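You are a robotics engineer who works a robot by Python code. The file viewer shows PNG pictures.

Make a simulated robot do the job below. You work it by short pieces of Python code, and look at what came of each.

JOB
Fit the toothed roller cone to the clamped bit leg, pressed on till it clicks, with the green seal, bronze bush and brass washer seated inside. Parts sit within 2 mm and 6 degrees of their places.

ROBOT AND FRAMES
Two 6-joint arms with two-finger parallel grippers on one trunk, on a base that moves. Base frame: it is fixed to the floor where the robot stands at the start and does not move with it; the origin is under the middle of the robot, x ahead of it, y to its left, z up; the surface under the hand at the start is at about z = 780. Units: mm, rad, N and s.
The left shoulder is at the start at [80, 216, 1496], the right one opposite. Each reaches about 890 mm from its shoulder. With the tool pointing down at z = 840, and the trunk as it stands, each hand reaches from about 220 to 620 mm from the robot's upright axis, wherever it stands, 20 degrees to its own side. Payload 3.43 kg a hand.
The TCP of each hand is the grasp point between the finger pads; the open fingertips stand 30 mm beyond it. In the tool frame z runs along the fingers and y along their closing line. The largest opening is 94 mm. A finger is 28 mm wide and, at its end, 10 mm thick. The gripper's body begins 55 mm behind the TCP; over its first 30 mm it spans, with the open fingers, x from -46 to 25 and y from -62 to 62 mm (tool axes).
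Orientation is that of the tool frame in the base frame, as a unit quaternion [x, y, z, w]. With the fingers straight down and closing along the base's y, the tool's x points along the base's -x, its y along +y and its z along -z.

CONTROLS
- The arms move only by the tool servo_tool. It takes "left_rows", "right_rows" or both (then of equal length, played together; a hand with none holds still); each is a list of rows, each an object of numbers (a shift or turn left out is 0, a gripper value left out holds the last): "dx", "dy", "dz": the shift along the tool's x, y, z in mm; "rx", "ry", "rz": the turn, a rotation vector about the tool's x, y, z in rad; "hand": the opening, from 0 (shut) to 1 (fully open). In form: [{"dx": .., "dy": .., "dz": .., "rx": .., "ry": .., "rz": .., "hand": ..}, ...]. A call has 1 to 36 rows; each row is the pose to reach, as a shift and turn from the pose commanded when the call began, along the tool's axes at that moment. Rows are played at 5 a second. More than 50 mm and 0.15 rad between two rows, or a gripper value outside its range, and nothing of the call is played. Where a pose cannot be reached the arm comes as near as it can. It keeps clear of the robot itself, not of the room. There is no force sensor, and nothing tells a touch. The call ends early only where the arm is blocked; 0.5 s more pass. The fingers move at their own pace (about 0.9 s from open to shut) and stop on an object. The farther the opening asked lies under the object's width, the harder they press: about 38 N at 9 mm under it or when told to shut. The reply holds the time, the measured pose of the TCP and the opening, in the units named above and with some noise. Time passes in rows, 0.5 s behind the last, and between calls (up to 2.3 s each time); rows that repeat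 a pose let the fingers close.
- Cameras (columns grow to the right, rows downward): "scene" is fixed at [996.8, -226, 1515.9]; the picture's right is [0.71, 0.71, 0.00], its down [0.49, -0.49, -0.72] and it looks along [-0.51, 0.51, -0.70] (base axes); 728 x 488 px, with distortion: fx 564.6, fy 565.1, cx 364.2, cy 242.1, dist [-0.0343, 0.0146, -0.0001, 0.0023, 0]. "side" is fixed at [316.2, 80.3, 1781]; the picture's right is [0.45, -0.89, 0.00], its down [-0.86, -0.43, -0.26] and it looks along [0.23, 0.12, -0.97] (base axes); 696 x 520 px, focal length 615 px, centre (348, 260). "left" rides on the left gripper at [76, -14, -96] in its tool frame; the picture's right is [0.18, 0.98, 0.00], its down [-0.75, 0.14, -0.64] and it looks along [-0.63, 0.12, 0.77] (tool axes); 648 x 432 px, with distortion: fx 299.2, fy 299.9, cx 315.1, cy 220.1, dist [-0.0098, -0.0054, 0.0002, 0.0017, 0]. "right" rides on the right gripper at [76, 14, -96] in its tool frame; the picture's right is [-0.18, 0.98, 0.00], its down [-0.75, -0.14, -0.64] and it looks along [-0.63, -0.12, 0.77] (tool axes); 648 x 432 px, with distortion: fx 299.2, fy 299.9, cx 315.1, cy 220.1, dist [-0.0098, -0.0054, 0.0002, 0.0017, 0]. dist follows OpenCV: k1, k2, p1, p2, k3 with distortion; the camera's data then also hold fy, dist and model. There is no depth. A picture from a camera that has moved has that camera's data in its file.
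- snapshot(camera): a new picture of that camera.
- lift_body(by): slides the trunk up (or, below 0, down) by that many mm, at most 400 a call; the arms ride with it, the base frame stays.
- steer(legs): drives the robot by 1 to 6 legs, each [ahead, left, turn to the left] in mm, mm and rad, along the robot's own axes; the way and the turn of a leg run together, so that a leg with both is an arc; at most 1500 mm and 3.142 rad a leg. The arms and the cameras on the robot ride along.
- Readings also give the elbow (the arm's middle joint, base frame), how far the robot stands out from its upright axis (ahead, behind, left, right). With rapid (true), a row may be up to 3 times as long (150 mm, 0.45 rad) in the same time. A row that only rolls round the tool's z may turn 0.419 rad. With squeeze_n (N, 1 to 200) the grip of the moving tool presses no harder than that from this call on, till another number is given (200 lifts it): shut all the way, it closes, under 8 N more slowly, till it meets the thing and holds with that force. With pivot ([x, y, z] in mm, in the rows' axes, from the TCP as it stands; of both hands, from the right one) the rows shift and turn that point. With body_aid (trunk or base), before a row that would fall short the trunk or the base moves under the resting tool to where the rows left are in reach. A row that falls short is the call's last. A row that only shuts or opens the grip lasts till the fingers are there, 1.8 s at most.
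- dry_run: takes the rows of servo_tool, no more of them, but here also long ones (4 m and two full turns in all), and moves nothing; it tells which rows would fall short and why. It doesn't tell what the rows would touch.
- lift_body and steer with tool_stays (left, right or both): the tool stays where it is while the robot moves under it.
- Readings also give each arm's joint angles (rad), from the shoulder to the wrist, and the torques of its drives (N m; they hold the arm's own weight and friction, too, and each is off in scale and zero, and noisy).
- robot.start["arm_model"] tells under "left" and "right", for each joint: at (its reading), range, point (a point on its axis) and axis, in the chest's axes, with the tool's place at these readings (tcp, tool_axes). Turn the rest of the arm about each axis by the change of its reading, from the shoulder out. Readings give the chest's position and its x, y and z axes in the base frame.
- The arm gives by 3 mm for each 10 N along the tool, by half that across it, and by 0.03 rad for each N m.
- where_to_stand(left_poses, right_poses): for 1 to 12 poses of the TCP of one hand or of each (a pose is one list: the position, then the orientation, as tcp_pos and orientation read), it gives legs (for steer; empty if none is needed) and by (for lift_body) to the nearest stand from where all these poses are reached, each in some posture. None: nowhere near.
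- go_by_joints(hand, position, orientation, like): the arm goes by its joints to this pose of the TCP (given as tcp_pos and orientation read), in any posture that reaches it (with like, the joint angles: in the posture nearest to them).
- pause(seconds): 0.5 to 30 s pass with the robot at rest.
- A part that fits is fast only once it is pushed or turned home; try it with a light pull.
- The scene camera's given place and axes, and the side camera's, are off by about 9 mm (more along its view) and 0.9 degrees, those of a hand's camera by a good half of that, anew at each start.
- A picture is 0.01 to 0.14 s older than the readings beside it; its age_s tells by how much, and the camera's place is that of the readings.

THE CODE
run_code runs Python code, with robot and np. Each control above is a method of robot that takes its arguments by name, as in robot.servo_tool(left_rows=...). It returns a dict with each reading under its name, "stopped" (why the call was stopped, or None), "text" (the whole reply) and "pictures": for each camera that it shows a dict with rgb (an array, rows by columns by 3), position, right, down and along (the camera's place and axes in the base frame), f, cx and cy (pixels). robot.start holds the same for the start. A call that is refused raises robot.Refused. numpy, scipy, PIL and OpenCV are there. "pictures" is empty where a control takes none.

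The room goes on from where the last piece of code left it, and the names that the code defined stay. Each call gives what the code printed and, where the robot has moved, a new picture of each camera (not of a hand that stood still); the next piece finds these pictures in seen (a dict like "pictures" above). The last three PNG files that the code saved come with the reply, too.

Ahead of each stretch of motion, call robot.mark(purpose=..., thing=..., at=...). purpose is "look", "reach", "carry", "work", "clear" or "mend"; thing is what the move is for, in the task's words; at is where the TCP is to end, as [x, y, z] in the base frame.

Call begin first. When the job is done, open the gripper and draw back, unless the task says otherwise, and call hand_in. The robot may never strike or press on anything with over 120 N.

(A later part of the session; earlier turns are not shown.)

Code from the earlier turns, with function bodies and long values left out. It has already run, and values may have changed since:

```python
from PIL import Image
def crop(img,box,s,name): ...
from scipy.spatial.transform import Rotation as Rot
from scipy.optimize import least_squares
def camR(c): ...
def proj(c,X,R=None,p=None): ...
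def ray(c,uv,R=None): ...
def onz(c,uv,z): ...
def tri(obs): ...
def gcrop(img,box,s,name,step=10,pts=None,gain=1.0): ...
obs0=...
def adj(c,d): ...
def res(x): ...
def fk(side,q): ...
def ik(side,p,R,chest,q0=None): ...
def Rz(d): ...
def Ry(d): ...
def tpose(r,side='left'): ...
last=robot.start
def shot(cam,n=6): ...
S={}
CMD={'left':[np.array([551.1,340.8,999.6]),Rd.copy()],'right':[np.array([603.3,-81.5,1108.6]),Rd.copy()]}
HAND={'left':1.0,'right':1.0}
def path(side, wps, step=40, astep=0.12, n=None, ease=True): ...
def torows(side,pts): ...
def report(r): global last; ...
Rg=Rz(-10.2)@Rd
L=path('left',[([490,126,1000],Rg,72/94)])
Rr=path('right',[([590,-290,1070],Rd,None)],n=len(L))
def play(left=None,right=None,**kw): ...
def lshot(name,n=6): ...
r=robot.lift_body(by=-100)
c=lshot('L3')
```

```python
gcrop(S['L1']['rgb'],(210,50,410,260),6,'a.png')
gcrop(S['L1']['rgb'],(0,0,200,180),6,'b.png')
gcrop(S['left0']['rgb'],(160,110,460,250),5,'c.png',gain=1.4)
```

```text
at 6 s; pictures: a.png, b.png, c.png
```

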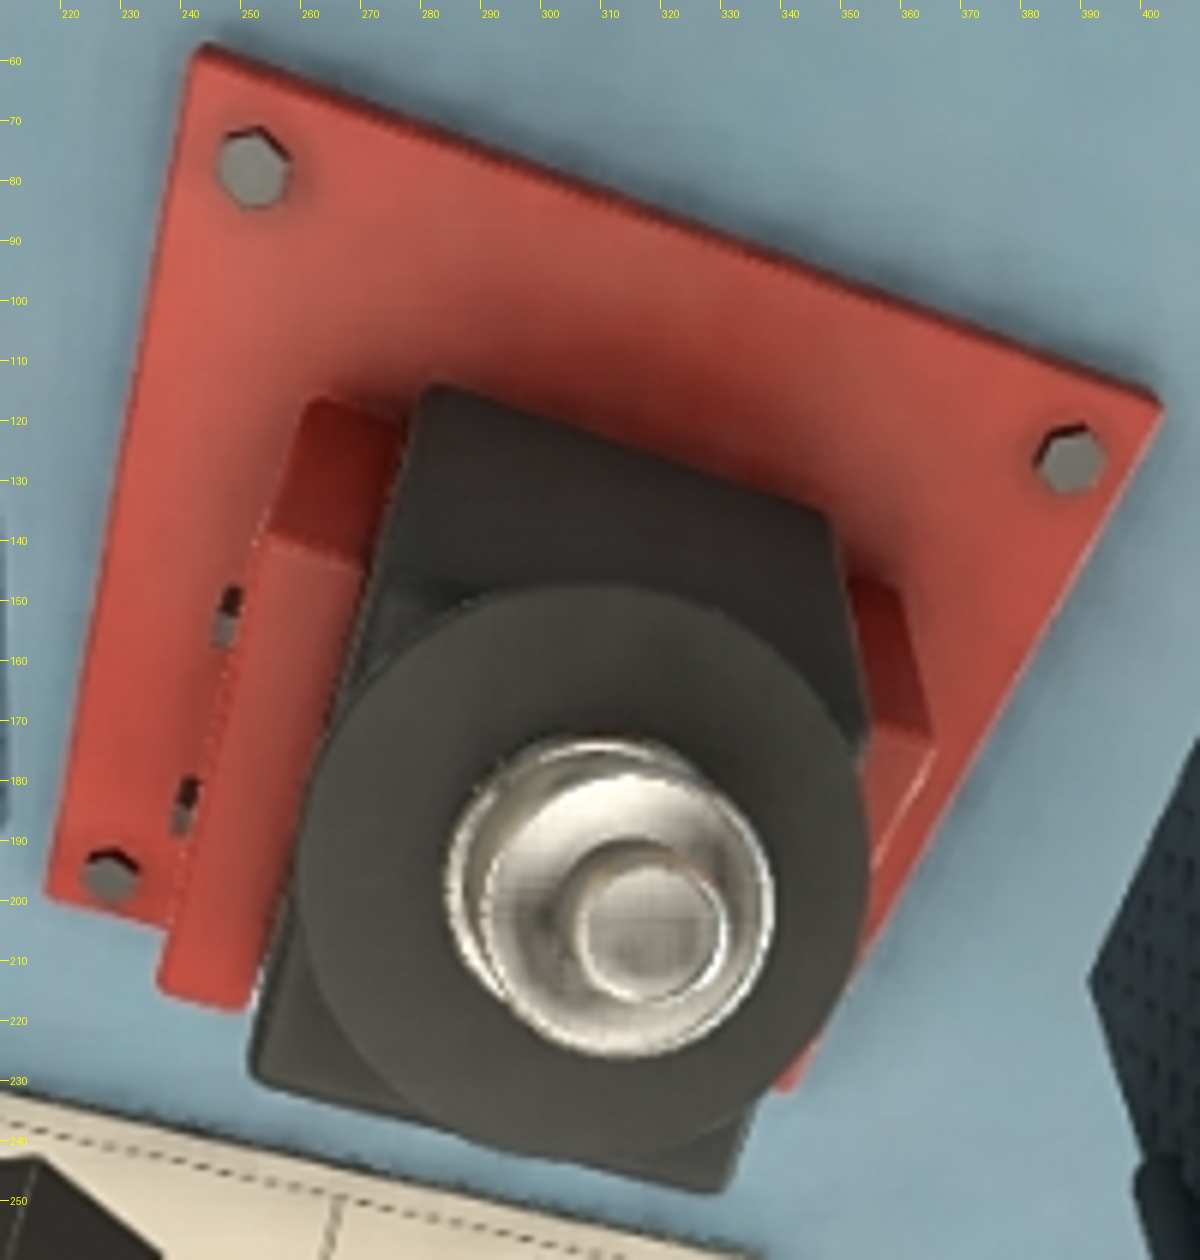

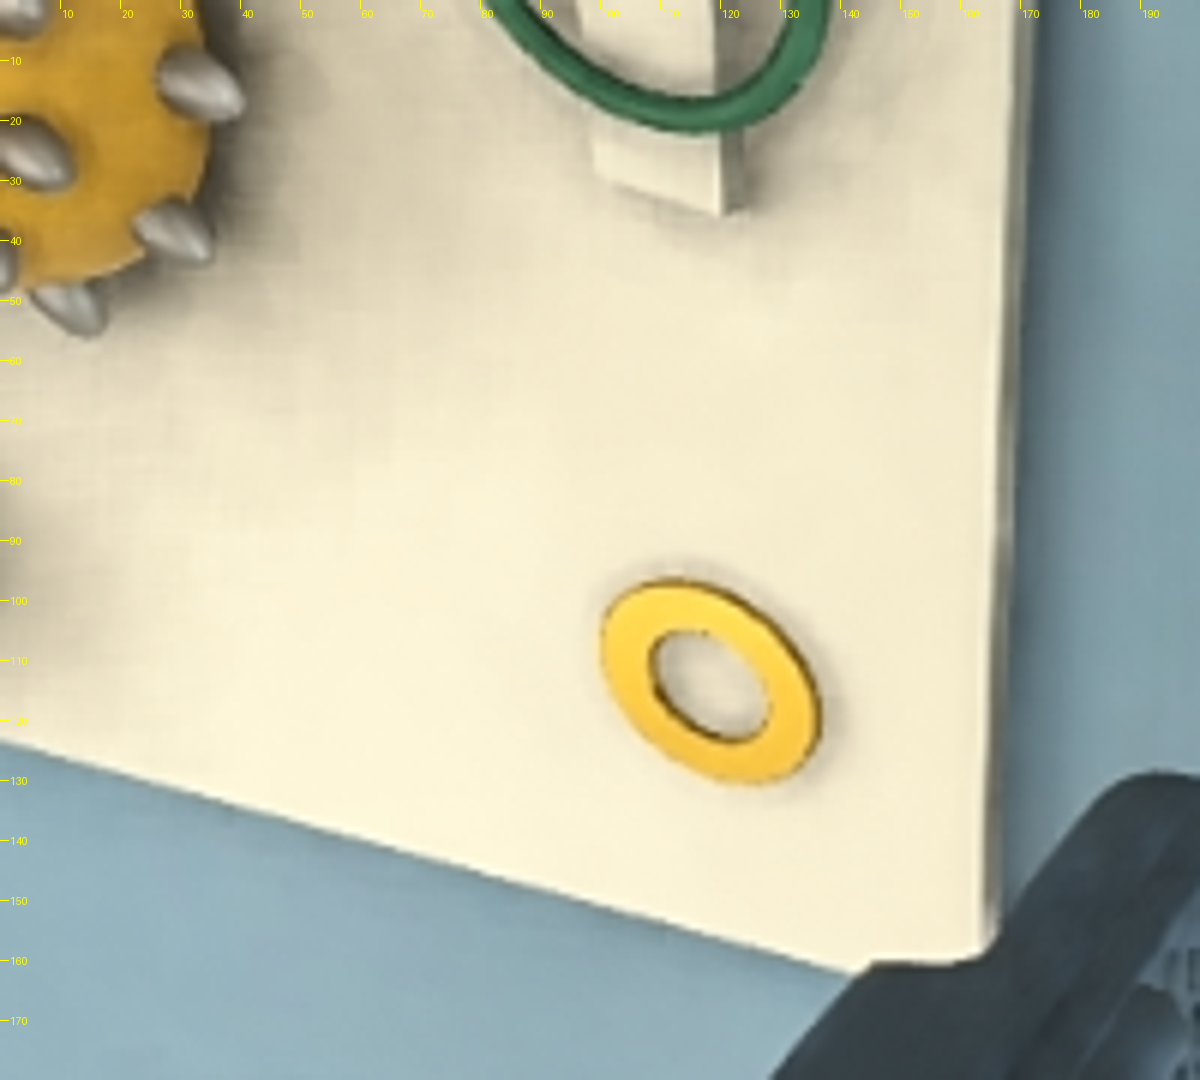

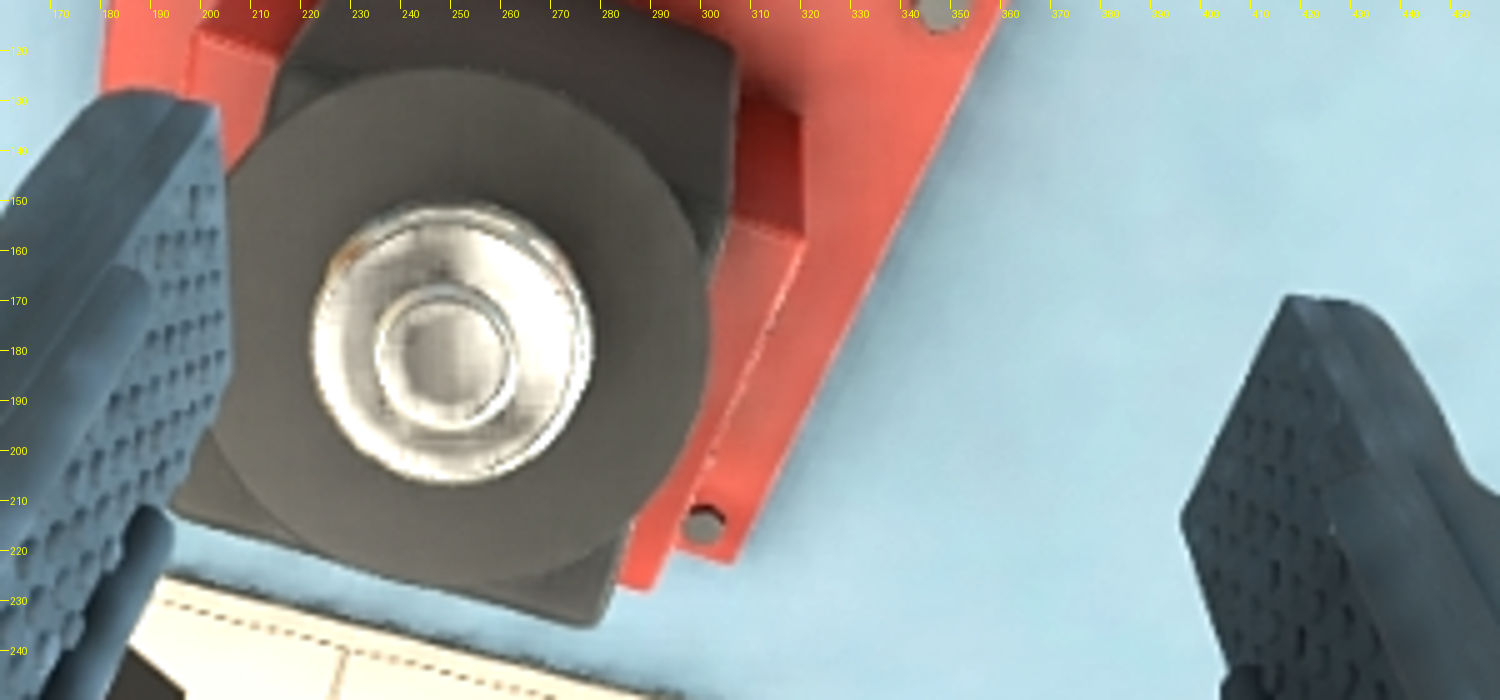

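```python
from scipy.ndimage import map_coordinates, gaussian_filter
OBS={
'scene3':{k:v for k,v in obs0['scene'].items() if k not in('seal','boss','sh','pin')},
'side0':{k:v for k,v in obs0['side'].items() if k not in('seal',)},
'right0':dict(obs0['right']),
'left0':{k:v for k,v in obs0['left'].items() if k not in('boss','sh','pin')},
'L1':dict(bNR=(252.2,78.5),bNL=(388.3,127.2),bFR=(228.7,196.5),washer=(118.3,114.0),rFL=(120.2,36),rFR=(99.3,28.8)),
'L2':dict(bNR=(419,138),bNL=(540.2,161.2),bFR=(376,236.2),tNL=(373,25.4),tFL=(322,218.8),tFR=(113.8,188.4),washer=(293.8,181),rNR=(307.4,40),rNL=(327.4,43.6),rFR=(296.2,118.2),rFL=(312.8,120.8)),
'L3':dict(bNR=(453,191.6),bNL=(605.6,218),tNL=(398.2,48.8),tFL=(324,278.8),washer=(288.4,239.2),rNR=(304.4,69.4),rNL=(333.2,75),rFR=(290,169.2),rFL=(313,172.2)),
'side2':{}}
OBS['scene3']['pin']=(427,205.5); OBS['side2']['pin']=(292.6,184.0); OBS['left0']['pin']=(249.0,182.3); OBS['L1']['pin']=(318.3,205.3); OBS['L2']['pin']=(545,257.8)
def kind(n): return 'scene' if n.startswith('scene') else 'side' if n.startswith('side') else 'right' if n[0] in 'rR' else 'left'
# nominal mount of the left camera in the tool frame
Rm0=np.mean([tpose(S[k]['read'])[1].T@camR(S[k]) for k in('left0','L3')],0); U,_,Vt=np.linalg.svd(Rm0); Rm0=U@Vt
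print(Rm0)
pm0=np.array([76,-14,-96.])
class Par:
    def __init__(s): s.v={}; s.prior={}
    def add(s,k,v,sd=None,mu=None):
        v=np.atleast_1d(np.array(v,float)); s.v[k]=v
        if sd is not None: s.prior[k]=(v.copy() if mu is None else np.array(mu,float),np.broadcast_to(np.array(sd,float),v.shape))
    def solve(s,fun,keys=None,loss='soft_l1',**kw):
        keys=list(s.v) if keys is None else keys; n=np.cumsum([0]+[len(s.v[k]) for k in keys])
        def un(x):
            v=dict(s.v)
            for i,k in enumerate(keys): v[k]=x[n[i]:n[i+1]]
            return v
        def f(x):
            v=un(x); return np.concatenate([fun(v)]+[(v[k]-s.prior[k][0])/s.prior[k][1] for k in keys if k in s.prior])
        o=least_squares(f,np.concatenate([s.v[k] for k in keys]),loss=loss,f_scale=2.0,x_scale='jac',**kw)
        s.v=un(o.x); cov=np.linalg.pinv(o.jac.T@o.jac); sd=np.sqrt(np.diag(cov)); s.sd={k:sd[n[i]:n[i+1]] for i,k in enumerate(keys)}; return o
G=Par()
for k in('scene','side'): G.add('m_'+k,np.zeros(6),[5,5,8,.009,.009,.009])
for k in('left','right'): G.add('m_'+k,np.zeros(6),[3,3,4.5,.005,.005,.005])
def addview(n):
    if kind(n)=='left' and 'e_'+n not in G.v: G.add('e_'+n,np.zeros(6),[.4,.4,.4,.001,.001,.001])
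def cam(n,v=None):
    v=G.v if v is None else v; d=v['m_'+kind(n)]
    if 'e_'+n in v: d=d+v['e_'+n]
    return adj(S[n],d)
for n in OBS: addview(n)
for n in sorted({p for o in OBS.values() for p in o}):
    G.add(n,tri([(S[k],o[n]) for k,o in OBS.items() if n in o])[0])
def f_pts(v):
    r=[]
    for k,o in OBS.items():
        if o: r.append(((proj(cam(k,v),np.array([v[n] for n in o]))-np.array(list(o.values())))/0.35).ravel())
    for g in (['bNR','bNL','bFR','bFL'],['tNR','tNL','tFR','tFL'],['rNR','rNL','rFR','rFL']):
        z=np.array([v[n][2] for n in g]); r.append((z-z.mean())/0.1)
    return np.concatenate(r)
o=G.solve(f_pts); print(o.cost,len(o.fun))
for k in G.v: print(k,G.v[k].round(4),G.sd[k].round(4))
for k,ob in OBS.items(): print(k,{n:tuple((proj(cam(k),G.v[n])[0]-uv).round(1)) for n,uv in ob.items()})
# fingertip corners, back-projected on the tool's planes y=+-opening/2
def toolcam(v=None):
    v=G.v if v is None else v; c=dict(S['L3']); c['position']=pm0; c['right'],c['down'],c['along']=Rm0.T; return adj(c,v['m_left'])
TIPS=[(72,-1,(230,135.8),(230,188)),(72,1,(394.5,165),(375.7,211)),(94,-1,(203.4,131),(206.2,185)),(94,1,(417,168.8),(395.6,214))]
tc=toolcam()
for op,sg,a,b in TIPS:
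    d=ray(tc,[a,b]); p=tc['position']; print(op,sg,(p+d*((30-p[2])/d[:,2])[:,None]).round(1).tolist())
```

```text
[[ 0.183 -0.755 -0.63 ]
 [ 0.983  0.141  0.117]
 [ 0.    -0.641  0.768]]
22.05480968341896 180
m_scene [-4.105  0.097 -3.647 -0.003 -0.011  0.013] [3.497 3.582 3.301 0.004 0.003 0.003]
m_side [-1.652 -3.27  -4.278 -0.006 -0.002  0.005] [3.357 3.481 2.974 0.003 0.003 0.003]
m_left [ 3.667 -0.387  1.107 -0.003  0.002 -0.003] [2.068 2.006 2.745 0.002 0.002 0.002]
m_right [-2.691  0.235  2.144 -0.001 -0.001 -0.002] [2.373 2.255 2.844 0.004 0.004 0.003]
e_left0 [-0.047 -0.028 -0.022 -0.001  0.     0.   ] [0.338 0.334 0.35  0.001 0.001 0.001]
e_L1 [ 0.075  0.122 -0.121  0.    -0.     0.   ] [0.31  0.313 0.347 0.001 0.001 0.001]
e_L2 [ 0.41  -0.447  0.185  0.001  0.001  0.   ] [0.366 0.374 0.328 0.001 0.001 0.001]
e_L3 [-0.372  0.311 -0.03  -0.    -0.001 -0.001] [0.362 0.371 0.334 0.001 0.001 0.001]
bFL [717.128 357.413 797.684] [2.737 2.457 2.93 ]
bFR [690.964 215.571 797.691] [2.634 2.351 2.928]
bNL [575.561 382.865 797.711] [2.421 2.273 2.929]
bNR [549.678 241.357 797.686] [2.357 2.184 2.928]
bush [591.43  -33.351 817.128] [2.451 2.326 2.96 ]
pin [582.134 308.665 938.667] [2.372 2.188 2.761]
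rFL [530.242 128.862 802.442] [2.359 2.187 2.948]
rFR [527.539 112.032 802.447] [2.358 2.194 2.948]
rNL [462.359 141.003 802.446] [2.237 2.12  2.95 ]
rNR [459.495 123.716 802.443] [2.236 2.126 2.95 ]
tFL [664.443 140.792 794.028] [2.576 2.323 2.924]
tFR [ 618.641 -114.187  794.033] [2.566 2.48  2.925]
tNL [449.637 179.744 794.032] [2.208 2.111 2.928]
tNR [403.272 -74.635 794.025] [2.325 2.319 2.927]
washer [604.651 106.548 796.923] [2.463 2.261 2.908]
scene3 {'bNR': (np.float64(0.1), np.float64(-0.2)), 'bFR': (np.float64(0.1), np.float64(-0.0)), 'bFL': (np.float64(0.0), np.float64(-0.1)), 'tNL': (np.float64(-0.1), np.float64(0.1)), 'tFL': (np.float64(0.4), np.float64(0.1)), 'tFR': (np.float64(-0.0), np.float64(-0.0)), 'tNR': (np.float64(-0.0), np.float64(-0.1)), 'washer': (np.float64(-0.2), np.float64(-0.2)), 'bush': (np.float64(-0.1), np.float64(0.0)), 'pin': (np.float64(-0.1), np.float64(0.3))}
side0 {'bNL': (np.float64(0.1), np.float64(-0.5)), 'bNR': (np.float64(0.2), np.float64(0.1)), 'bFR': (np.float64(0.1), np.float64(-0.3)), 'bFL': (np.float64(-0.0), np.float64(0.6)), 'tFL': (np.float64(-0.3), np.float64(0.0)), 'tFR': (np.float64(0.1), np.float64(0.1)), 'tNR': (np.float64(0.1), np.float64(-0.0)), 'tNL': (np.float64(-0.1), np.float64(0.2)), 'washer': (np.float64(0.0), np.float64(0.1)), 'bush': (np.float64(-0.1), np.float64(-0.1))}
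right0 {'bFR': (np.float64(0.1), np.float64(0.2)), 'tFR': (np.float64(0.0), np.float64(0.0)), 'tFL': (np.float64(0.1), np.float64(-0.4)), 'washer': (np.float64(-0.2), np.float64(0.1)), 'bush': (np.float64(0.0), np.float64(0.0))}
left0 {'bNR': (np.float64(-0.1), np.float64(0.1)), 'bNL': (np.float64(0.1), np.float64(-0.0)), 'bFL': (np.float64(0.0), np.float64(0.5)), 'tFL': (np.float64(-0.1), np.float64(0.3)), 'washer': (np.float64(0.1), np.float64(-0.2)), 'pin': (np.float64(-0.1), np.float64(-0.3))}
L1 {'bNR': (np.float64(-0.1), np.float64(0.0)), 'bNL': (np.float64(0.1), np.float64(-0.1)), 'bFR': (np.float64(-0.4), np.float64(-0.2)), 'washer': (np.float64(0.0), np.float64(0.1)), 'rFL': (np.float64(0.2), np.float64(-0.3)), 'rFR': (np.float64(-0.0), np.float64(0.1)), 'pin': (np.float64(0.1), np.float64(0.3))}
L2 {'bNR': (np.float64(0.3), np.float64(-0.0)), 'bNL': (np.float64(-0.4), np.float64(-0.0)), 'bFR': (np.float64(0.4), np.float64(-0.3)), 'tNL': (np.float64(-0.1), np.float64(0.1)), 'tFL': (np.float64(-0.2), np.float64(-0.1)), 'tFR': (np.float64(0.1), np.float64(-0.0)), 'washer': (np.float64(0.0), np.float64(-0.1)), 'rNR': (np.float64(-0.0), np.float64(-0.2)), 'rNL': (np.float64(0.1), np.float64(0.2)), 'rFR': (np.float64(-0.1), np.float64(-0.1)), 'rFL': (np.float64(0.2), np.float64(0.0)), 'pin': (np.float64(0.1), np.float64(0.1))}
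L3 {'bNR': (np.float64(-0.1), np.float64(-0.1)), 'bNL': (np.float64(0.1), np.float64(-0.2)), 'tNL': (np.float64(0.1), np.float64(0.0)), 'tFL': (np.float64(-0.1), np.float64(-0.0)), 'washer': (np.float64(0.0), np.float64(0.2)), 'rNR': (np.float64(0.0), np.float64(0.1)), 'rNL': (np.float64(-0.0), np.float64(-0.1)), 'rFR': (np.float64(0.1), np.float64(-0.0)), 'rFL': (np.float64(-0.3), np.float64(0.3))}
side2 {'pin': (np.float64(-0.0), np.float64(-0.2))}
72 -1 [[13.9, -36.9, 30.0], [-14.2, -36.7, 30.0]]
72 1 [[13.5, 39.6, 30.0], [-14.6, 39.6, 30.0]]
94 -1 [[14.0, -48.4, 30.0], [-14.6, -48.4, 30.0]]
94 1 [[13.6, 50.9, 30.0], [-14.6, 50.7, 30.0]]
at 6 s; pictures: none, as the robot has not moved
```

```python
def tcp_of(n,v=None):
    # tool pose from the left camera's pose in view n
    c=S[n]; R=camR(c)@Rm0.T; p=np.array(c['position'])-R@pm0
    v=G.v if v is None else v
    if 'e_'+n in v:
        c2=adj(c,v['e_'+n]); R=camR(c2)@Rm0.T; p=c2['position']-R@pm0
    return p,R
for n in('left0','L1','L2','L3'): print(n,tcp_of(n)[0],S[n]['read']['left_tcp_pos'])
def tips(p,R,op,t=0):
    return np.array([p+R@np.array([sx*14,sy*(op/2+t),30]) for sy in(-1,1) for sx in(1,-1)])
ims=[]
for sn,ln,op in(('scene0','left0',94),('scene1','L1',89),('scene2','L2',72),('scene3','L3',72)):
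    p,R=tcp_of(ln); uv=proj(cam(sn),np.r_[tips(p,R,op),tips(p,R,op,10)]); m=uv.mean(0).astype(int)
    print(sn,uv[:4].round(1).tolist())
    ims.append(gcrop(S[sn]['rgb'],(m[0]-42,m[1]-32,m[0]+42,m[1]+24),9,None,pts=uv,gain=1.5))
def sheet(ims,cols,name):
    w=max(i.width for i in ims); h=max(i.height for i in ims); o=Image.new('RGB',(w*cols,h*((len(ims)+cols-1)//cols)))
    for j,i in enumerate(ims): o.paste(i,((j%cols)*w,(j//cols)*h))
    o.save(name)
sheet(ims,2,'a.png')
```

```text
left0 [ 551.761  340.426 1000.194] [550.8, 340.6, 999.1]
L1 [ 539.083  295.483 1003.269] [539.5, 296.7, 1002.1]
L2 [ 490.818  127.091 1001.283] [492.0, 128.8, 1000.8]
L3 [490.496 126.657 901.62 ] [491.4, 127.1, 900.9]
scene0 [[400.1, 182.2], [413.6, 190.0], [438.7, 156.4], [452.2, 163.4]]
scene1 [[374.8, 189.0], [387.7, 197.4], [414.7, 164.4], [427.6, 171.9]]
scene2 [[272.4, 223.6], [281.7, 234.5], [315.0, 204.6], [324.9, 214.7]]
scene3 [[280.3, 270.6], [289.0, 281.5], [319.5, 251.7], [328.7, 261.9]]
at 6 s; pictures: a.png
```

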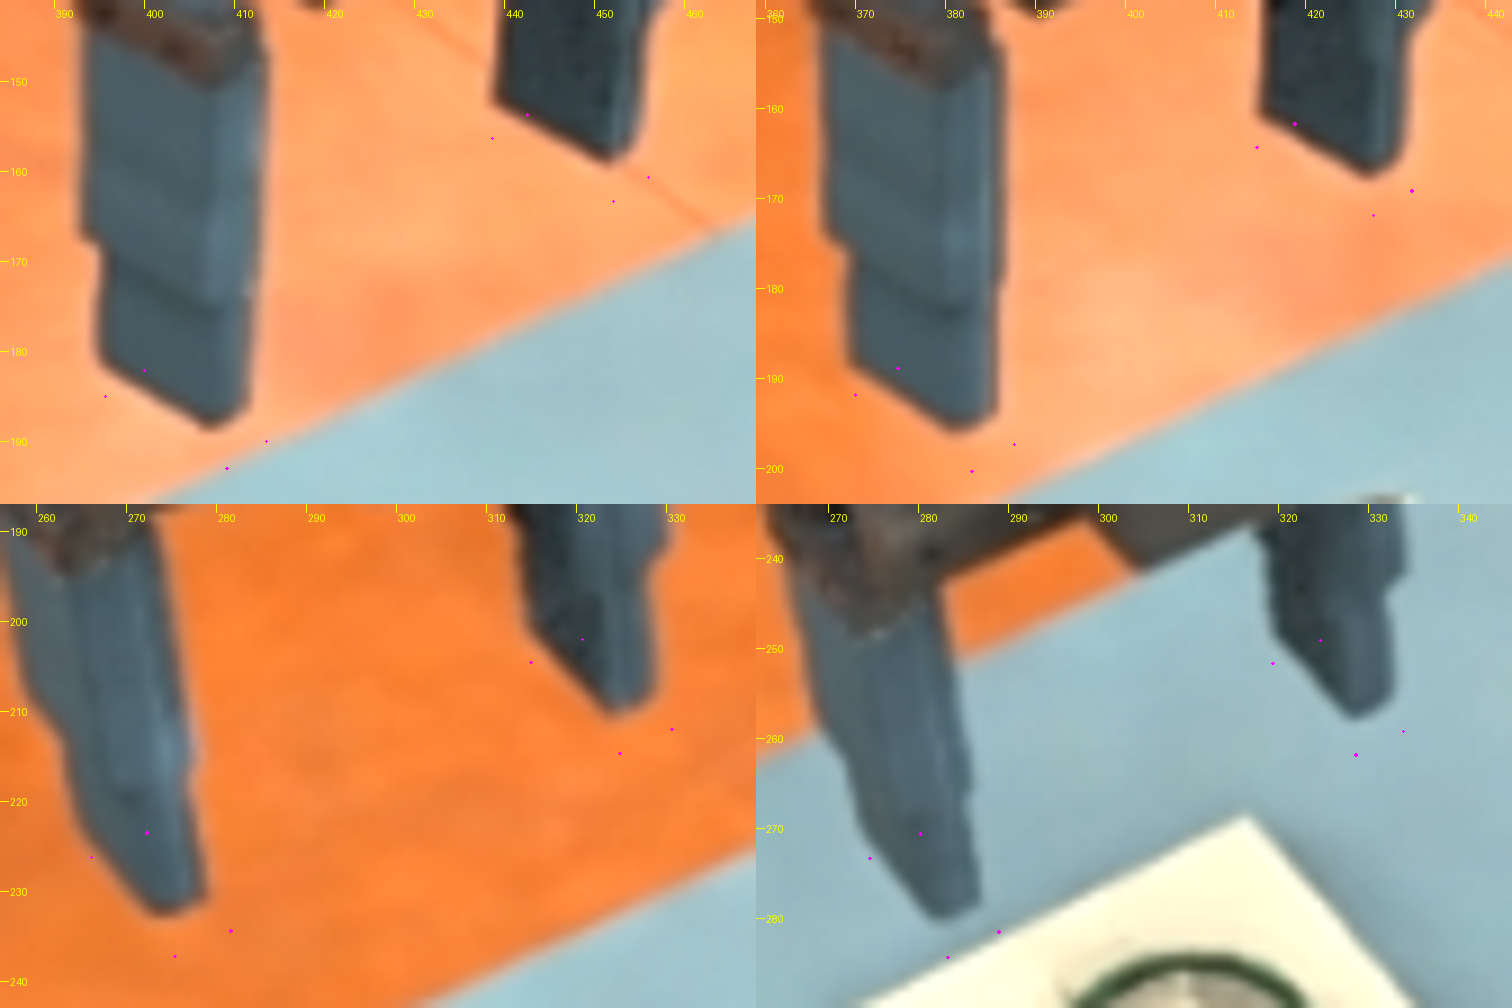

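```python
G.add('tipw',[13.5],1.0); G.add('tipz',[30],0.5); G.add('tipo',[0],0.3)
TS=[('scene0','left0',94,(438.6,152.3),(451.6,159.4),(411.6,186.2)),('scene1','L1',89,(414.8,160.6),(427,168.0),(386,194)),('scene2','L2',72,(314.8,201),(324.2,210.8),(279.3,230.7)),('scene3','L3',72,(319.4,248.3),(328.3,258.0),(287.1,278.4))]
def f_tips(v):
    r=[]; w,z,o=v['tipw'][0],v['tipz'][0],v['tipo'][0]; tc=toolcam(v)
    for op,sg,a,b in TIPS:
        r.append(((proj(tc,[[w,sg*(op/2+o),z],[-w,sg*(op/2+o),z]])-np.array([a,b]))/0.5).ravel())
    for sn,ln,op,a,b,c in TS:
        p,R=tcp_of(ln,v); X=p+np.array([[w,op/2+o,z],[-w,op/2+o,z],[-w,-op/2-o,z]])@R.T
        r.append(((proj(cam(sn,v),X)-np.array([a,b,c]))/0.6).ravel())
    return np.concatenate(r)
o=G.solve(lambda v:np.r_[f_pts(v),f_tips(v)]); print(o.cost,len(o.fun))
for k in G.v: print(k,G.v[k].round(4),G.sd[k].round(4))
print(f_tips(G.v).round(1))

# generic edge tools
def frame(n):
    n=n/np.linalg.norm(n); a=np.array([0,1.,0])-n[1]*n; a/=np.linalg.norm(a); return np.cross(a,n),a,n   # e1 ~ +x, e2 ~ +y
def circ(c,n,R,th,cp=None,tube=0.0):
    e1,e2,n=frame(np.array(n,float)); rad=np.outer(np.cos(th),e1)+np.outer(np.sin(th),e2); X=c+R*rad
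    if tube:
        t=np.cross(n,rad); m=np.cross(t,X-cp); m/=np.linalg.norm(m,axis=1)[:,None]; m*=np.sign((m*rad).sum(1))[:,None]; X=X+tube*m
    return X
def chan(img,what):
    I=img.astype(float); r,g,b=I[...,0],I[...,1],I[...,2]
    return {'lum':(r+g+b)/3,'red':r,'blue':b,'green':g-r,'yel':(r+g)/2-b,'orange':r-b,'rg':r-g}[what]
def edges(c,curve,th,what,sign,w=3.0,thr=4,sig=0.6):
    # sign +1: channel rises outward. returns th, points, normals
    F=gaussian_filter(chan(c['img'],what),sig); uv=proj(c,curve(th)); t=proj(c,curve(th+1e-3))-uv; nr=np.c_[t[:,1],-t[:,0]]; nr/=np.linalg.norm(nr,axis=1)[:,None]
    cen=proj(c,curve(np.linspace(0,2*np.pi,24,endpoint=False))).mean(0); nr*=np.sign(((uv-cen)*nr).sum(1))[:,None]
    s=np.arange(-w,w+.01,.1); Q=uv[:,None,:]+s[None,:,None]*nr[:,None,:]
    def at(Q): return map_coordinates(F,[Q[...,1]-.5,Q[...,0]-.5],order=3,mode='nearest')
    g=(at(Q+.5*nr[:,None,:])-at(Q-.5*nr[:,None,:])); g=np.abs(g) if sign==0 else g*sign
    i=g.argmax(1); ok=(g.max(1)>thr)&(i>0)&(i<len(s)-1)&(uv[:,0]>3)&(uv[:,0]<F.shape[1]-3)&(uv[:,1]>3)&(uv[:,1]<F.shape[0]-3)
    return th[ok],Q[np.arange(len(th)),i][ok],nr[ok]
TH=np.linspace(0,2*np.pi,60,endpoint=False)
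G.add('seal',tri([(cam('L2'),(310.2,83.2)),(cam('scene3'),(310,295.5))])[0]); G.add('sealR',[23,2.1])
UP=np.array([0,0,1.])
CUR={'seal_o':lambda v,c,th:circ(v['seal'],UP,v['sealR'][0],th,c['position'],v['sealR'][1]),'seal_i':lambda v,c,th:circ(v['seal'],UP,v['sealR'][0],th,c['position'],-v['sealR'][1])}
EDG={}
def grab(view,cur,what,sign,th=TH,sd=0.8,**kw):
    c=cam(view); EDG[view,cur]=edges(c,lambda t:CUR[cur](G.v,c,t),th,what,sign,**kw)+(sd,)
def f_edg(v,sel=None):
    r=[]; cs={}
    for (view,cur),(th,q,nr,sd) in EDG.items():
        if len(th)==0 or (sel and not sel(view,cur)): continue
        if view not in cs: cs[view]=cam(view,v)
        c=cs[view]; r.append(((proj(c,CUR[cur](v,c,th))-q)*nr).sum(1)/sd)
    return np.concatenate(r)
def f_all(v): return np.r_[f_pts(v),f_tips(v),f_edg(v)]
for it in range(2):
    for vw in('L2','L3','scene3','side0'):
        w=2 if vw[0]=='s' else 3
        grab(vw,'seal_o','red',1,w=w); grab(vw,'seal_i','red',-1,w=w)
    o=G.solve(f_all)
print(o.cost,[ (k,G.v[k].round(2)) for k in('seal','sealR','rFL','tFL','m_left')])
for k in EDG: e=f_edg(G.v,lambda a,b:(a,b)==k)*EDG[k][3]; print(k,len(e),e.mean().round(2),e.std().round(2))
```

```text
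31.157693395127218 223
m_scene [-0.67   2.688 -2.642 -0.006 -0.013  0.013] [2.436 2.789 2.157 0.003 0.003 0.002]
m_side [-0.016 -3.848 -0.019 -0.006 -0.002  0.004] [3.065 3.311 2.269 0.003 0.003 0.002]
m_left [ 2.336 -1.538  6.387 -0.003  0.002 -0.004] [0.289 0.458 0.624 0.002 0.002 0.001]
m_right [-2.921 -0.324  7.33  -0.001 -0.001 -0.003] [1.637 1.742 1.606 0.004 0.003 0.003]
e_left0 [-0.023 -0.113 -0.19  -0.001  0.     0.   ] [0.328 0.319 0.337 0.001 0.001 0.001]
e_L1 [ 0.077  0.074 -0.153  0.    -0.     0.   ] [0.304 0.303 0.324 0.001 0.001 0.001]
e_L2 [ 0.414 -0.335  0.22   0.001  0.001  0.   ] [0.354 0.337 0.307 0.001 0.001 0.001]
e_L3 [-0.352  0.38   0.069 -0.001 -0.001 -0.001] [0.347 0.36  0.323 0.001 0.001 0.001]
bFL [719.859 356.69  792.444] [0.818 0.683 0.832]
bFR [693.856 214.705 792.456] [0.694 0.536 0.831]
bNL [578.071 382.076 792.474] [0.544 0.597 0.832]
bNR [552.352 240.328 792.448] [0.456 0.388 0.827]
bush [594.345 -34.541 812.283] [0.7   0.783 1.183]
pin [584.806 307.839 933.624] [0.429 0.338 0.726]
rFL [533.044 127.637 797.235] [0.562 0.435 0.971]
rFR [530.362 110.773 797.24 ] [0.562 0.455 0.971]
rNL [465.023 139.708 797.24 ] [0.482 0.406 0.976]
rNR [462.179 122.386 797.237] [0.486 0.421 0.976]
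tFL [667.322 139.785 788.959] [0.662 0.532 0.895]
tFR [ 621.686 -115.502  788.975] [0.795 0.94  0.901]
tNL [452.209 178.467 788.961] [0.45  0.415 0.9  ]
tNR [405.991 -76.184 788.961] [0.892 0.947 0.902]
washer [607.504 105.444 791.861] [0.572 0.51  0.882]
tipw [13.545] [0.105]
tipz [29.861] [0.499]
tipo [0.669] [0.163]
[ 0.1  0.3 -1.   0.6 -0.4 -0.7 -0.5 -0.3  0.4  0.8  0.  -0.6  0.3 -0.3  0.7  0.1 -0.2  0.6 -0.2  0.1  0.9  0.3 -0.7  0.2 -0.1  0.1  0.4 -0.4 -0.4 -0.1 -0.2
 -0.2  1.1  0.1 -0.4 -0.  -0.4  0.2  0.8 -0.5]
50.196001416469315 [('seal', array([498.02, 124.86, 799.95])), ('sealR', array([22.93,  2.27])), ('rFL', array([533.07, 127.63, 797.38])), ('tFL', array([667.43, 139.73, 789.13])), ('m_left', array([ 2.38, -1.63,  6.33, -0.  ,  0.  , -0.  ]))]
('L2', 'seal_o') 60 -0.01 0.2
('L2', 'seal_i') 59 -0.04 0.26
('L3', 'seal_o') 60 -0.06 0.18
('L3', 'seal_i') 60 0.06 0.4
('scene3', 'seal_o') 60 0.01 0.13
('scene3', 'seal_i') 59 0.03 0.17
('side0', 'seal_o') 60 0.15 0.14
('side0', 'seal_i') 60 -0.06 0.18
at 6 s; pictures: none, as the robot has not moved
```

```python
def axis(v): 
    t,a=np.radians(v['ax']); return np.array([-np.sin(t)*np.cos(a),-np.sin(t)*np.sin(a),np.cos(t)])
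G.add('ax',[30,-10.3]); G.add('boss',G.v['pin']-47*axis(G.v))
G.add('bossR',[38.]); G.add('col',[20.,4.5]); G.add('jr',[17.5,31]); G.add('nose',[8.5,47])
CUR.update(boss=lambda v,c,th:circ(v['boss'],axis(v),v['bossR'][0],th),
 colb=lambda v,c,th:circ(v['boss'],axis(v),v['col'][0],th),
 colt=lambda v,c,th:circ(v['boss']+axis(v)*v['col'][1],axis(v),v['col'][0],th),
 jr=lambda v,c,th:circ(v['boss']+axis(v)*v['jr'][1],axis(v),v['jr'][0],th),
 noseb=lambda v,c,th:circ(v['boss']+axis(v)*v['jr'][1],axis(v),v['nose'][0],th),
 nose=lambda v,c,th:circ(v['boss']+axis(v)*v['nose'][1],axis(v),v['nose'][0],th))
def show(view,curs,name=None,size=600,gain=1.2,mar=6,det=False):
    c=cam(view); uv=np.concatenate([proj(c,CUR[k](G.v,c,TH)) for k in curs]); lo=np.maximum(uv.min(0)-mar,0).astype(int); hi=np.minimum(uv.max(0)+mar,c['rgb'].shape[1::-1]).astype(int)
    if det: uv=np.concatenate([EDG[view,k][1] for k in curs if (view,k) in EDG])
    return gcrop(c['rgb'],(lo[0],lo[1],hi[0],hi[1]),max(1,int(size/(hi-lo).max())),name,pts=uv,gain=gain)
PINC=['boss','colb','colt','jr','noseb','nose']
sheet([show(v_,PINC) for v_ in('left0','L1','L2','L3','scene3','side2')],3,'a.png')
```

```text
at 6 s; pictures: a.png
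```

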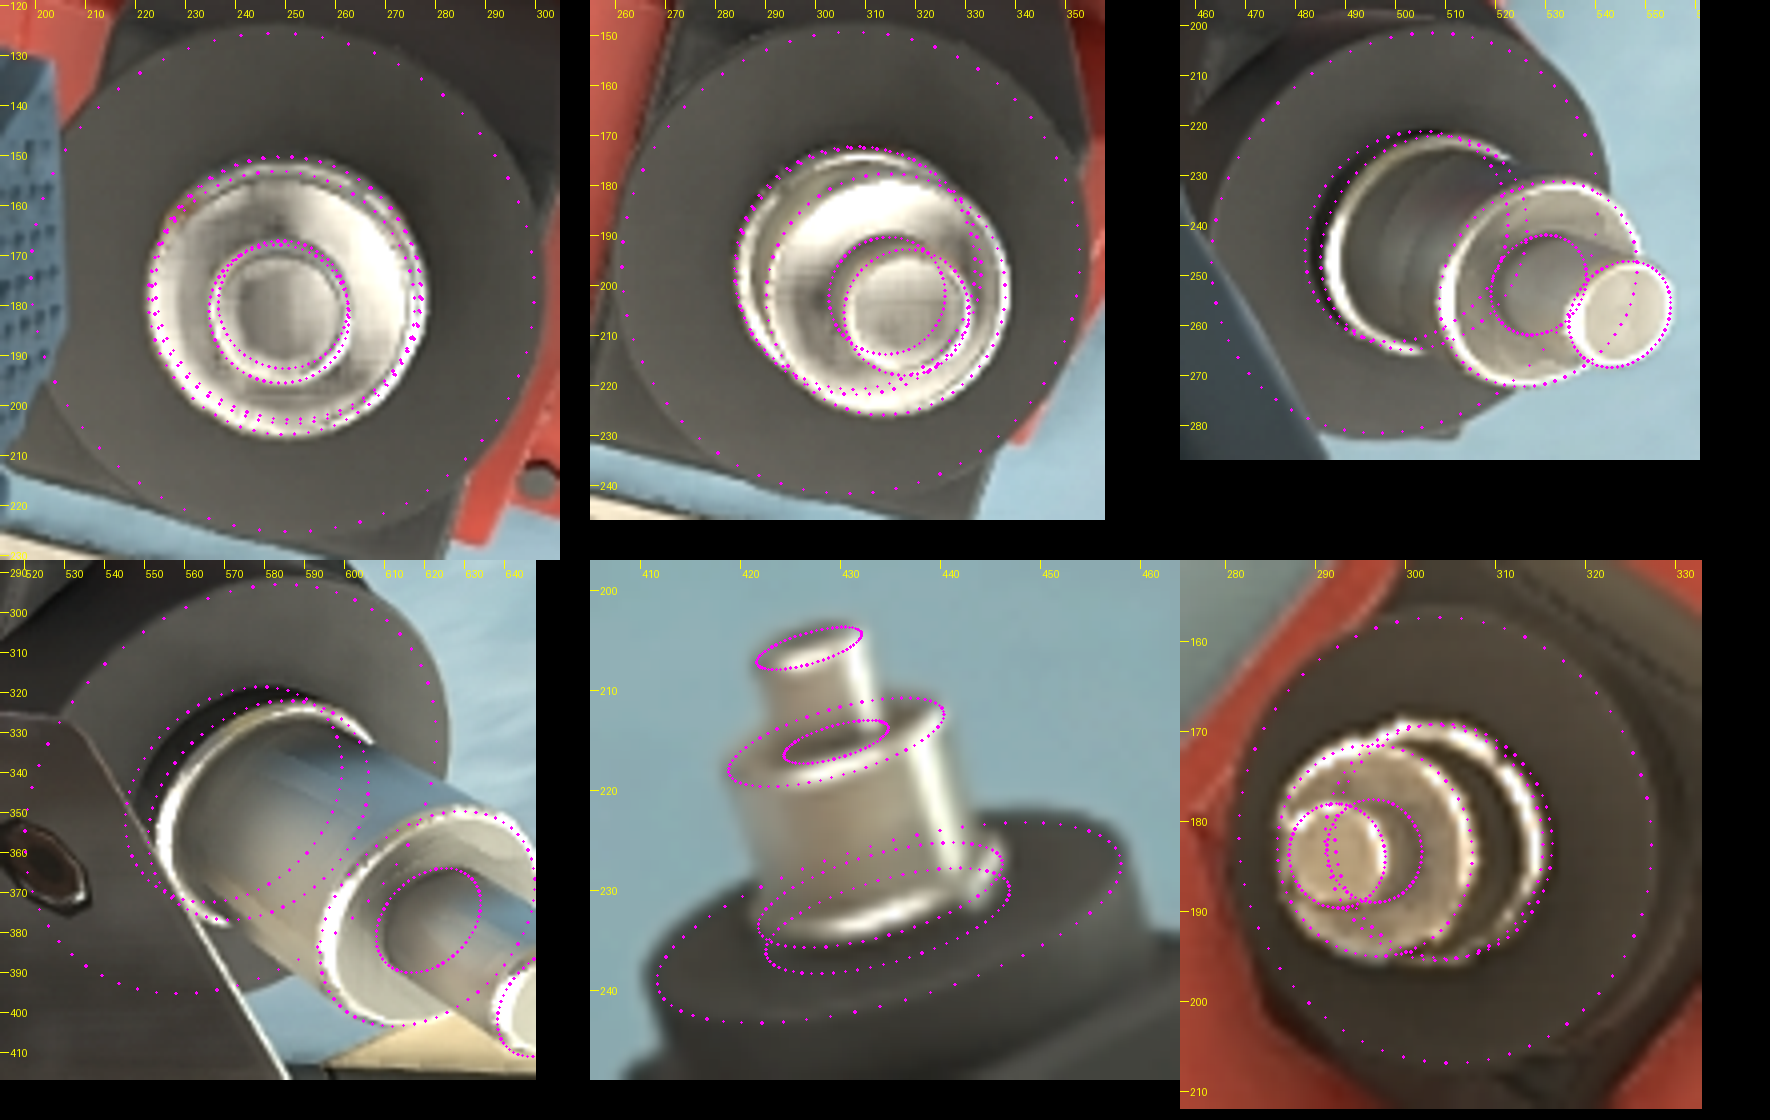

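```python
def visible(c,X,cyls,v=None):
    v=G.v if v is None else v; a=axis(v); ok=np.ones(len(X),bool); s=np.linspace(0.004,0.5,200)
    Q=X[:,None,:]+s[None,:,None]*(c['position']-X)[:,None,:]-v['boss']; h=Q@a; r=np.linalg.norm(Q-h[...,None]*a,axis=2)
    for R,h0,h1 in cyls: ok&=~((r<R)&(h>h0)&(h<h1)).any(1)
    return ok
def grabpin(view,curs=('boss','colt','jr','nose'),bad=None,w=2.5):
    c=cam(view); v=G.v; J=(v['jr'][0]+.7,v['col'][1]+1,v['jr'][1]+1); N=(v['nose'][0]+1,v['jr'][1]+1,v['nose'][1]+1)
    for k in curs:
        X=CUR[k](v,c,TH); ok=visible(c,X,{'boss':[J,N],'colb':[J,N,(v['col'][0]-.1,.1,v['col'][1])],'colt':[J,N],'jr':[N],'nose':[]}[k])
        if bad is not None: ok&=~bad(proj(c,X))
        if ok.sum()>2: grab(view,k,'lum',{'boss':0,'colb':1}.get(k,-1),th=TH[ok],w=w,thr=3 if k in('boss','colb') else 15)
G.v['bossR'][:]=39.3
for it in range(2):
    w=2.5 if it==0 else 1.5
    grabpin('left0',('boss','nose'),bad=lambda u:u[:,0]<209,w=w)
    grabpin('L1',w=w); grabpin('L2',('boss','colb','colt','jr','nose'),bad=lambda u:u[:,1]-1.9*(u[:,0]-462)>235,w=w)
    grabpin('L3',('boss','colb','colt','jr'),bad=lambda u:(u[:,1]>321)&(u[:,1]-1.7*(u[:,0]-535)>320),w=w)
    grabpin('scene3',('boss',),w=1.5); grabpin('side2',('boss','colt','jr'),w=1.5)
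    o=G.solve(f_all)
print(o.cost)
for k in('boss','ax','bossR','col','jr','nose','seal','tFL','m_left','pin'): print(k,G.v[k].round(3),G.sd[k].round(2))
for k in EDG: e=f_edg(G.v,lambda a,b:(a,b)==k)*EDG[k][3]; print(k,len(e),e.mean().round(2),e.std().round(2))
print(G.v['boss']+axis(G.v)*G.v['nose'][1]); d=G.v['bFR']-G.v['bNR']+G.v['bFL']-G.v['bNL']; print(np.degrees(np.arctan2(d[1],d[0])))
sheet([show(v_,PINC,det=True) for v_ in('left0','L1','L2','L3','scene3','side2')],3,'a.png')
```

```text
192.9763315080833
boss [607.525 303.979 893.801] [0.38 0.34 0.66]
ax [ 29.761 -10.537] [0.15 0.32]
bossR [39.571] [0.1]
col [20.216  5.081] [0.08 0.16]
jr [17.56  30.392] [0.07 0.16]
nose [ 8.515 46.211] [0.06 0.23]
seal [498.075 124.923 799.98 ] [0.43 0.39 0.8 ]
tFL [667.517 139.727 789.158] [0.63 0.52 0.86]
m_left [ 2.317 -1.632  6.177 -0.003  0.002 -0.004] [0.27 0.44 0.57 0.   0.   0.  ]
pin [584.843 307.858 933.742] [0.41 0.34 0.69]
('L2', 'seal_o') 60 -0.01 0.19
('L2', 'seal_i') 59 -0.04 0.26
('L3', 'seal_o') 60 -0.06 0.18
('L3', 'seal_i') 60 0.06 0.4
('scene3', 'seal_o') 60 0.01 0.13
('scene3', 'seal_i') 59 0.04 0.17
('side0', 'seal_o') 60 0.15 0.15
('side0', 'seal_i') 60 -0.05 0.19
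('left0', 'boss') 45 0.07 0.52
('left0', 'nose') 39 -0.2 0.44
('L1', 'boss') 53 -0.06 0.4
('L1', 'colt') 30 0.24 0.5
('L1', 'jr') 57 0.18 0.6
('L1', 'nose') 51 0.21 0.73
('L2', 'boss') 34 -0.04 0.28
('L2', 'colb') 26 -0.08 0.31
('L2', 'colt') 37 -0.08 0.25
('L2', 'jr') 48 -0.17 0.42
('L2', 'nose') 60 -0.02 0.43
('L3', 'boss') 26 0.11 0.44
('L3', 'colb') 19 0.08 0.31
('L3', 'colt') 24 -0.05 0.39
('L3', 'jr') 34 0.11 0.76
('scene3', 'boss') 48 -0.12 0.42
('side2', 'boss') 56 -0.09 0.42
('side2', 'colt') 37 -0.13 0.39
('side2', 'jr') 57 -0.25 0.41
[584.973 308.174 933.917]
-10.212467200573485
at 6 s; pictures: a.png
```

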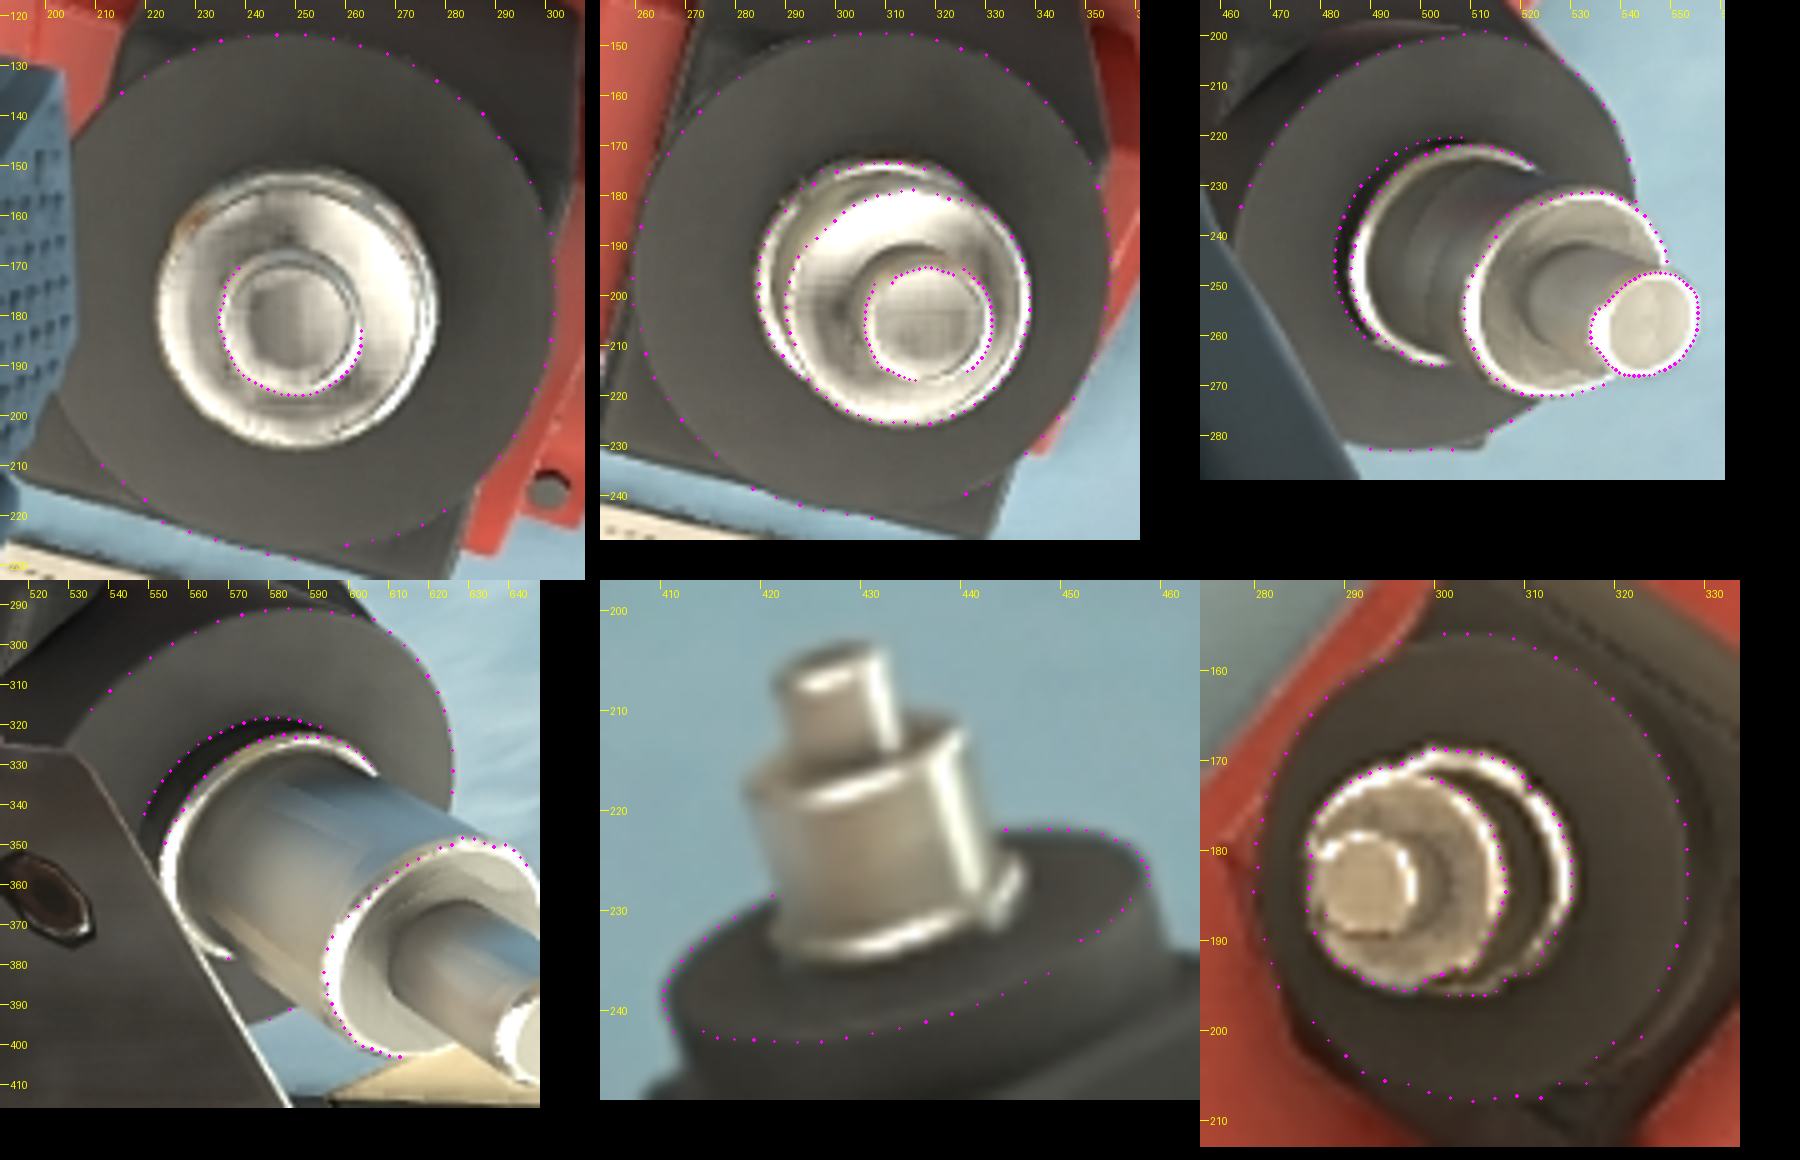

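```python
def lshot(name,n=6):
    c=S[name]=shot('left',n); c['cmd']=(CMD['left'][0].copy(),CMD['left'][1].copy()); addview(name)
    p,R=tcp_of(name); cp,cR=CMD['left']
    print(name,'tcp by cam',p.round(2),'minus cmd (base)',(p-cp).round(2),'(tool)',(cR.T@(p-cp)).round(2),'rot',Rot.from_matrix(cR.T@R).as_rotvec().round(4)); return c
robot.mark(purpose='reach',thing='green seal',at=[498,125,826.5])
r=play(path('left',[([496.5,124.5,860],Rg,66/94),([497.6,124.3,825.3],Rg,None)],step=22))
c=lshot('L4'); S['scene4']=shot('scene')
sheet([show('L4',['seal_o','seal_i'],size=800,mar=45),show('scene4',['seal_o'],size=800,mar=25)],2,'a.png')
```

```text
t 6.9 stopped None tcp [499.6 126.4 825.7] err(tool) [-1.6   2.42 -0.4 ] rot err [0.001 0.006 0.002] open 65.9 chest [0.3, -0.6, 1394.9]
   q [-0.209, 0.206, 0.0, 1.426, 0.002, -1.637, 0.028] tau [0.02, 12.14, -0.15, 6.43, -0.1, -0.11, 0.0]
L4 tcp by cam [499.07 126.4  826.17] minus cmd (base) [1.47 2.1  0.87] (tool) [-1.08  2.32 -0.87] rot [0.001 0.004 0.003]
at 7 s; pictures: scene, left, side, a.png
```

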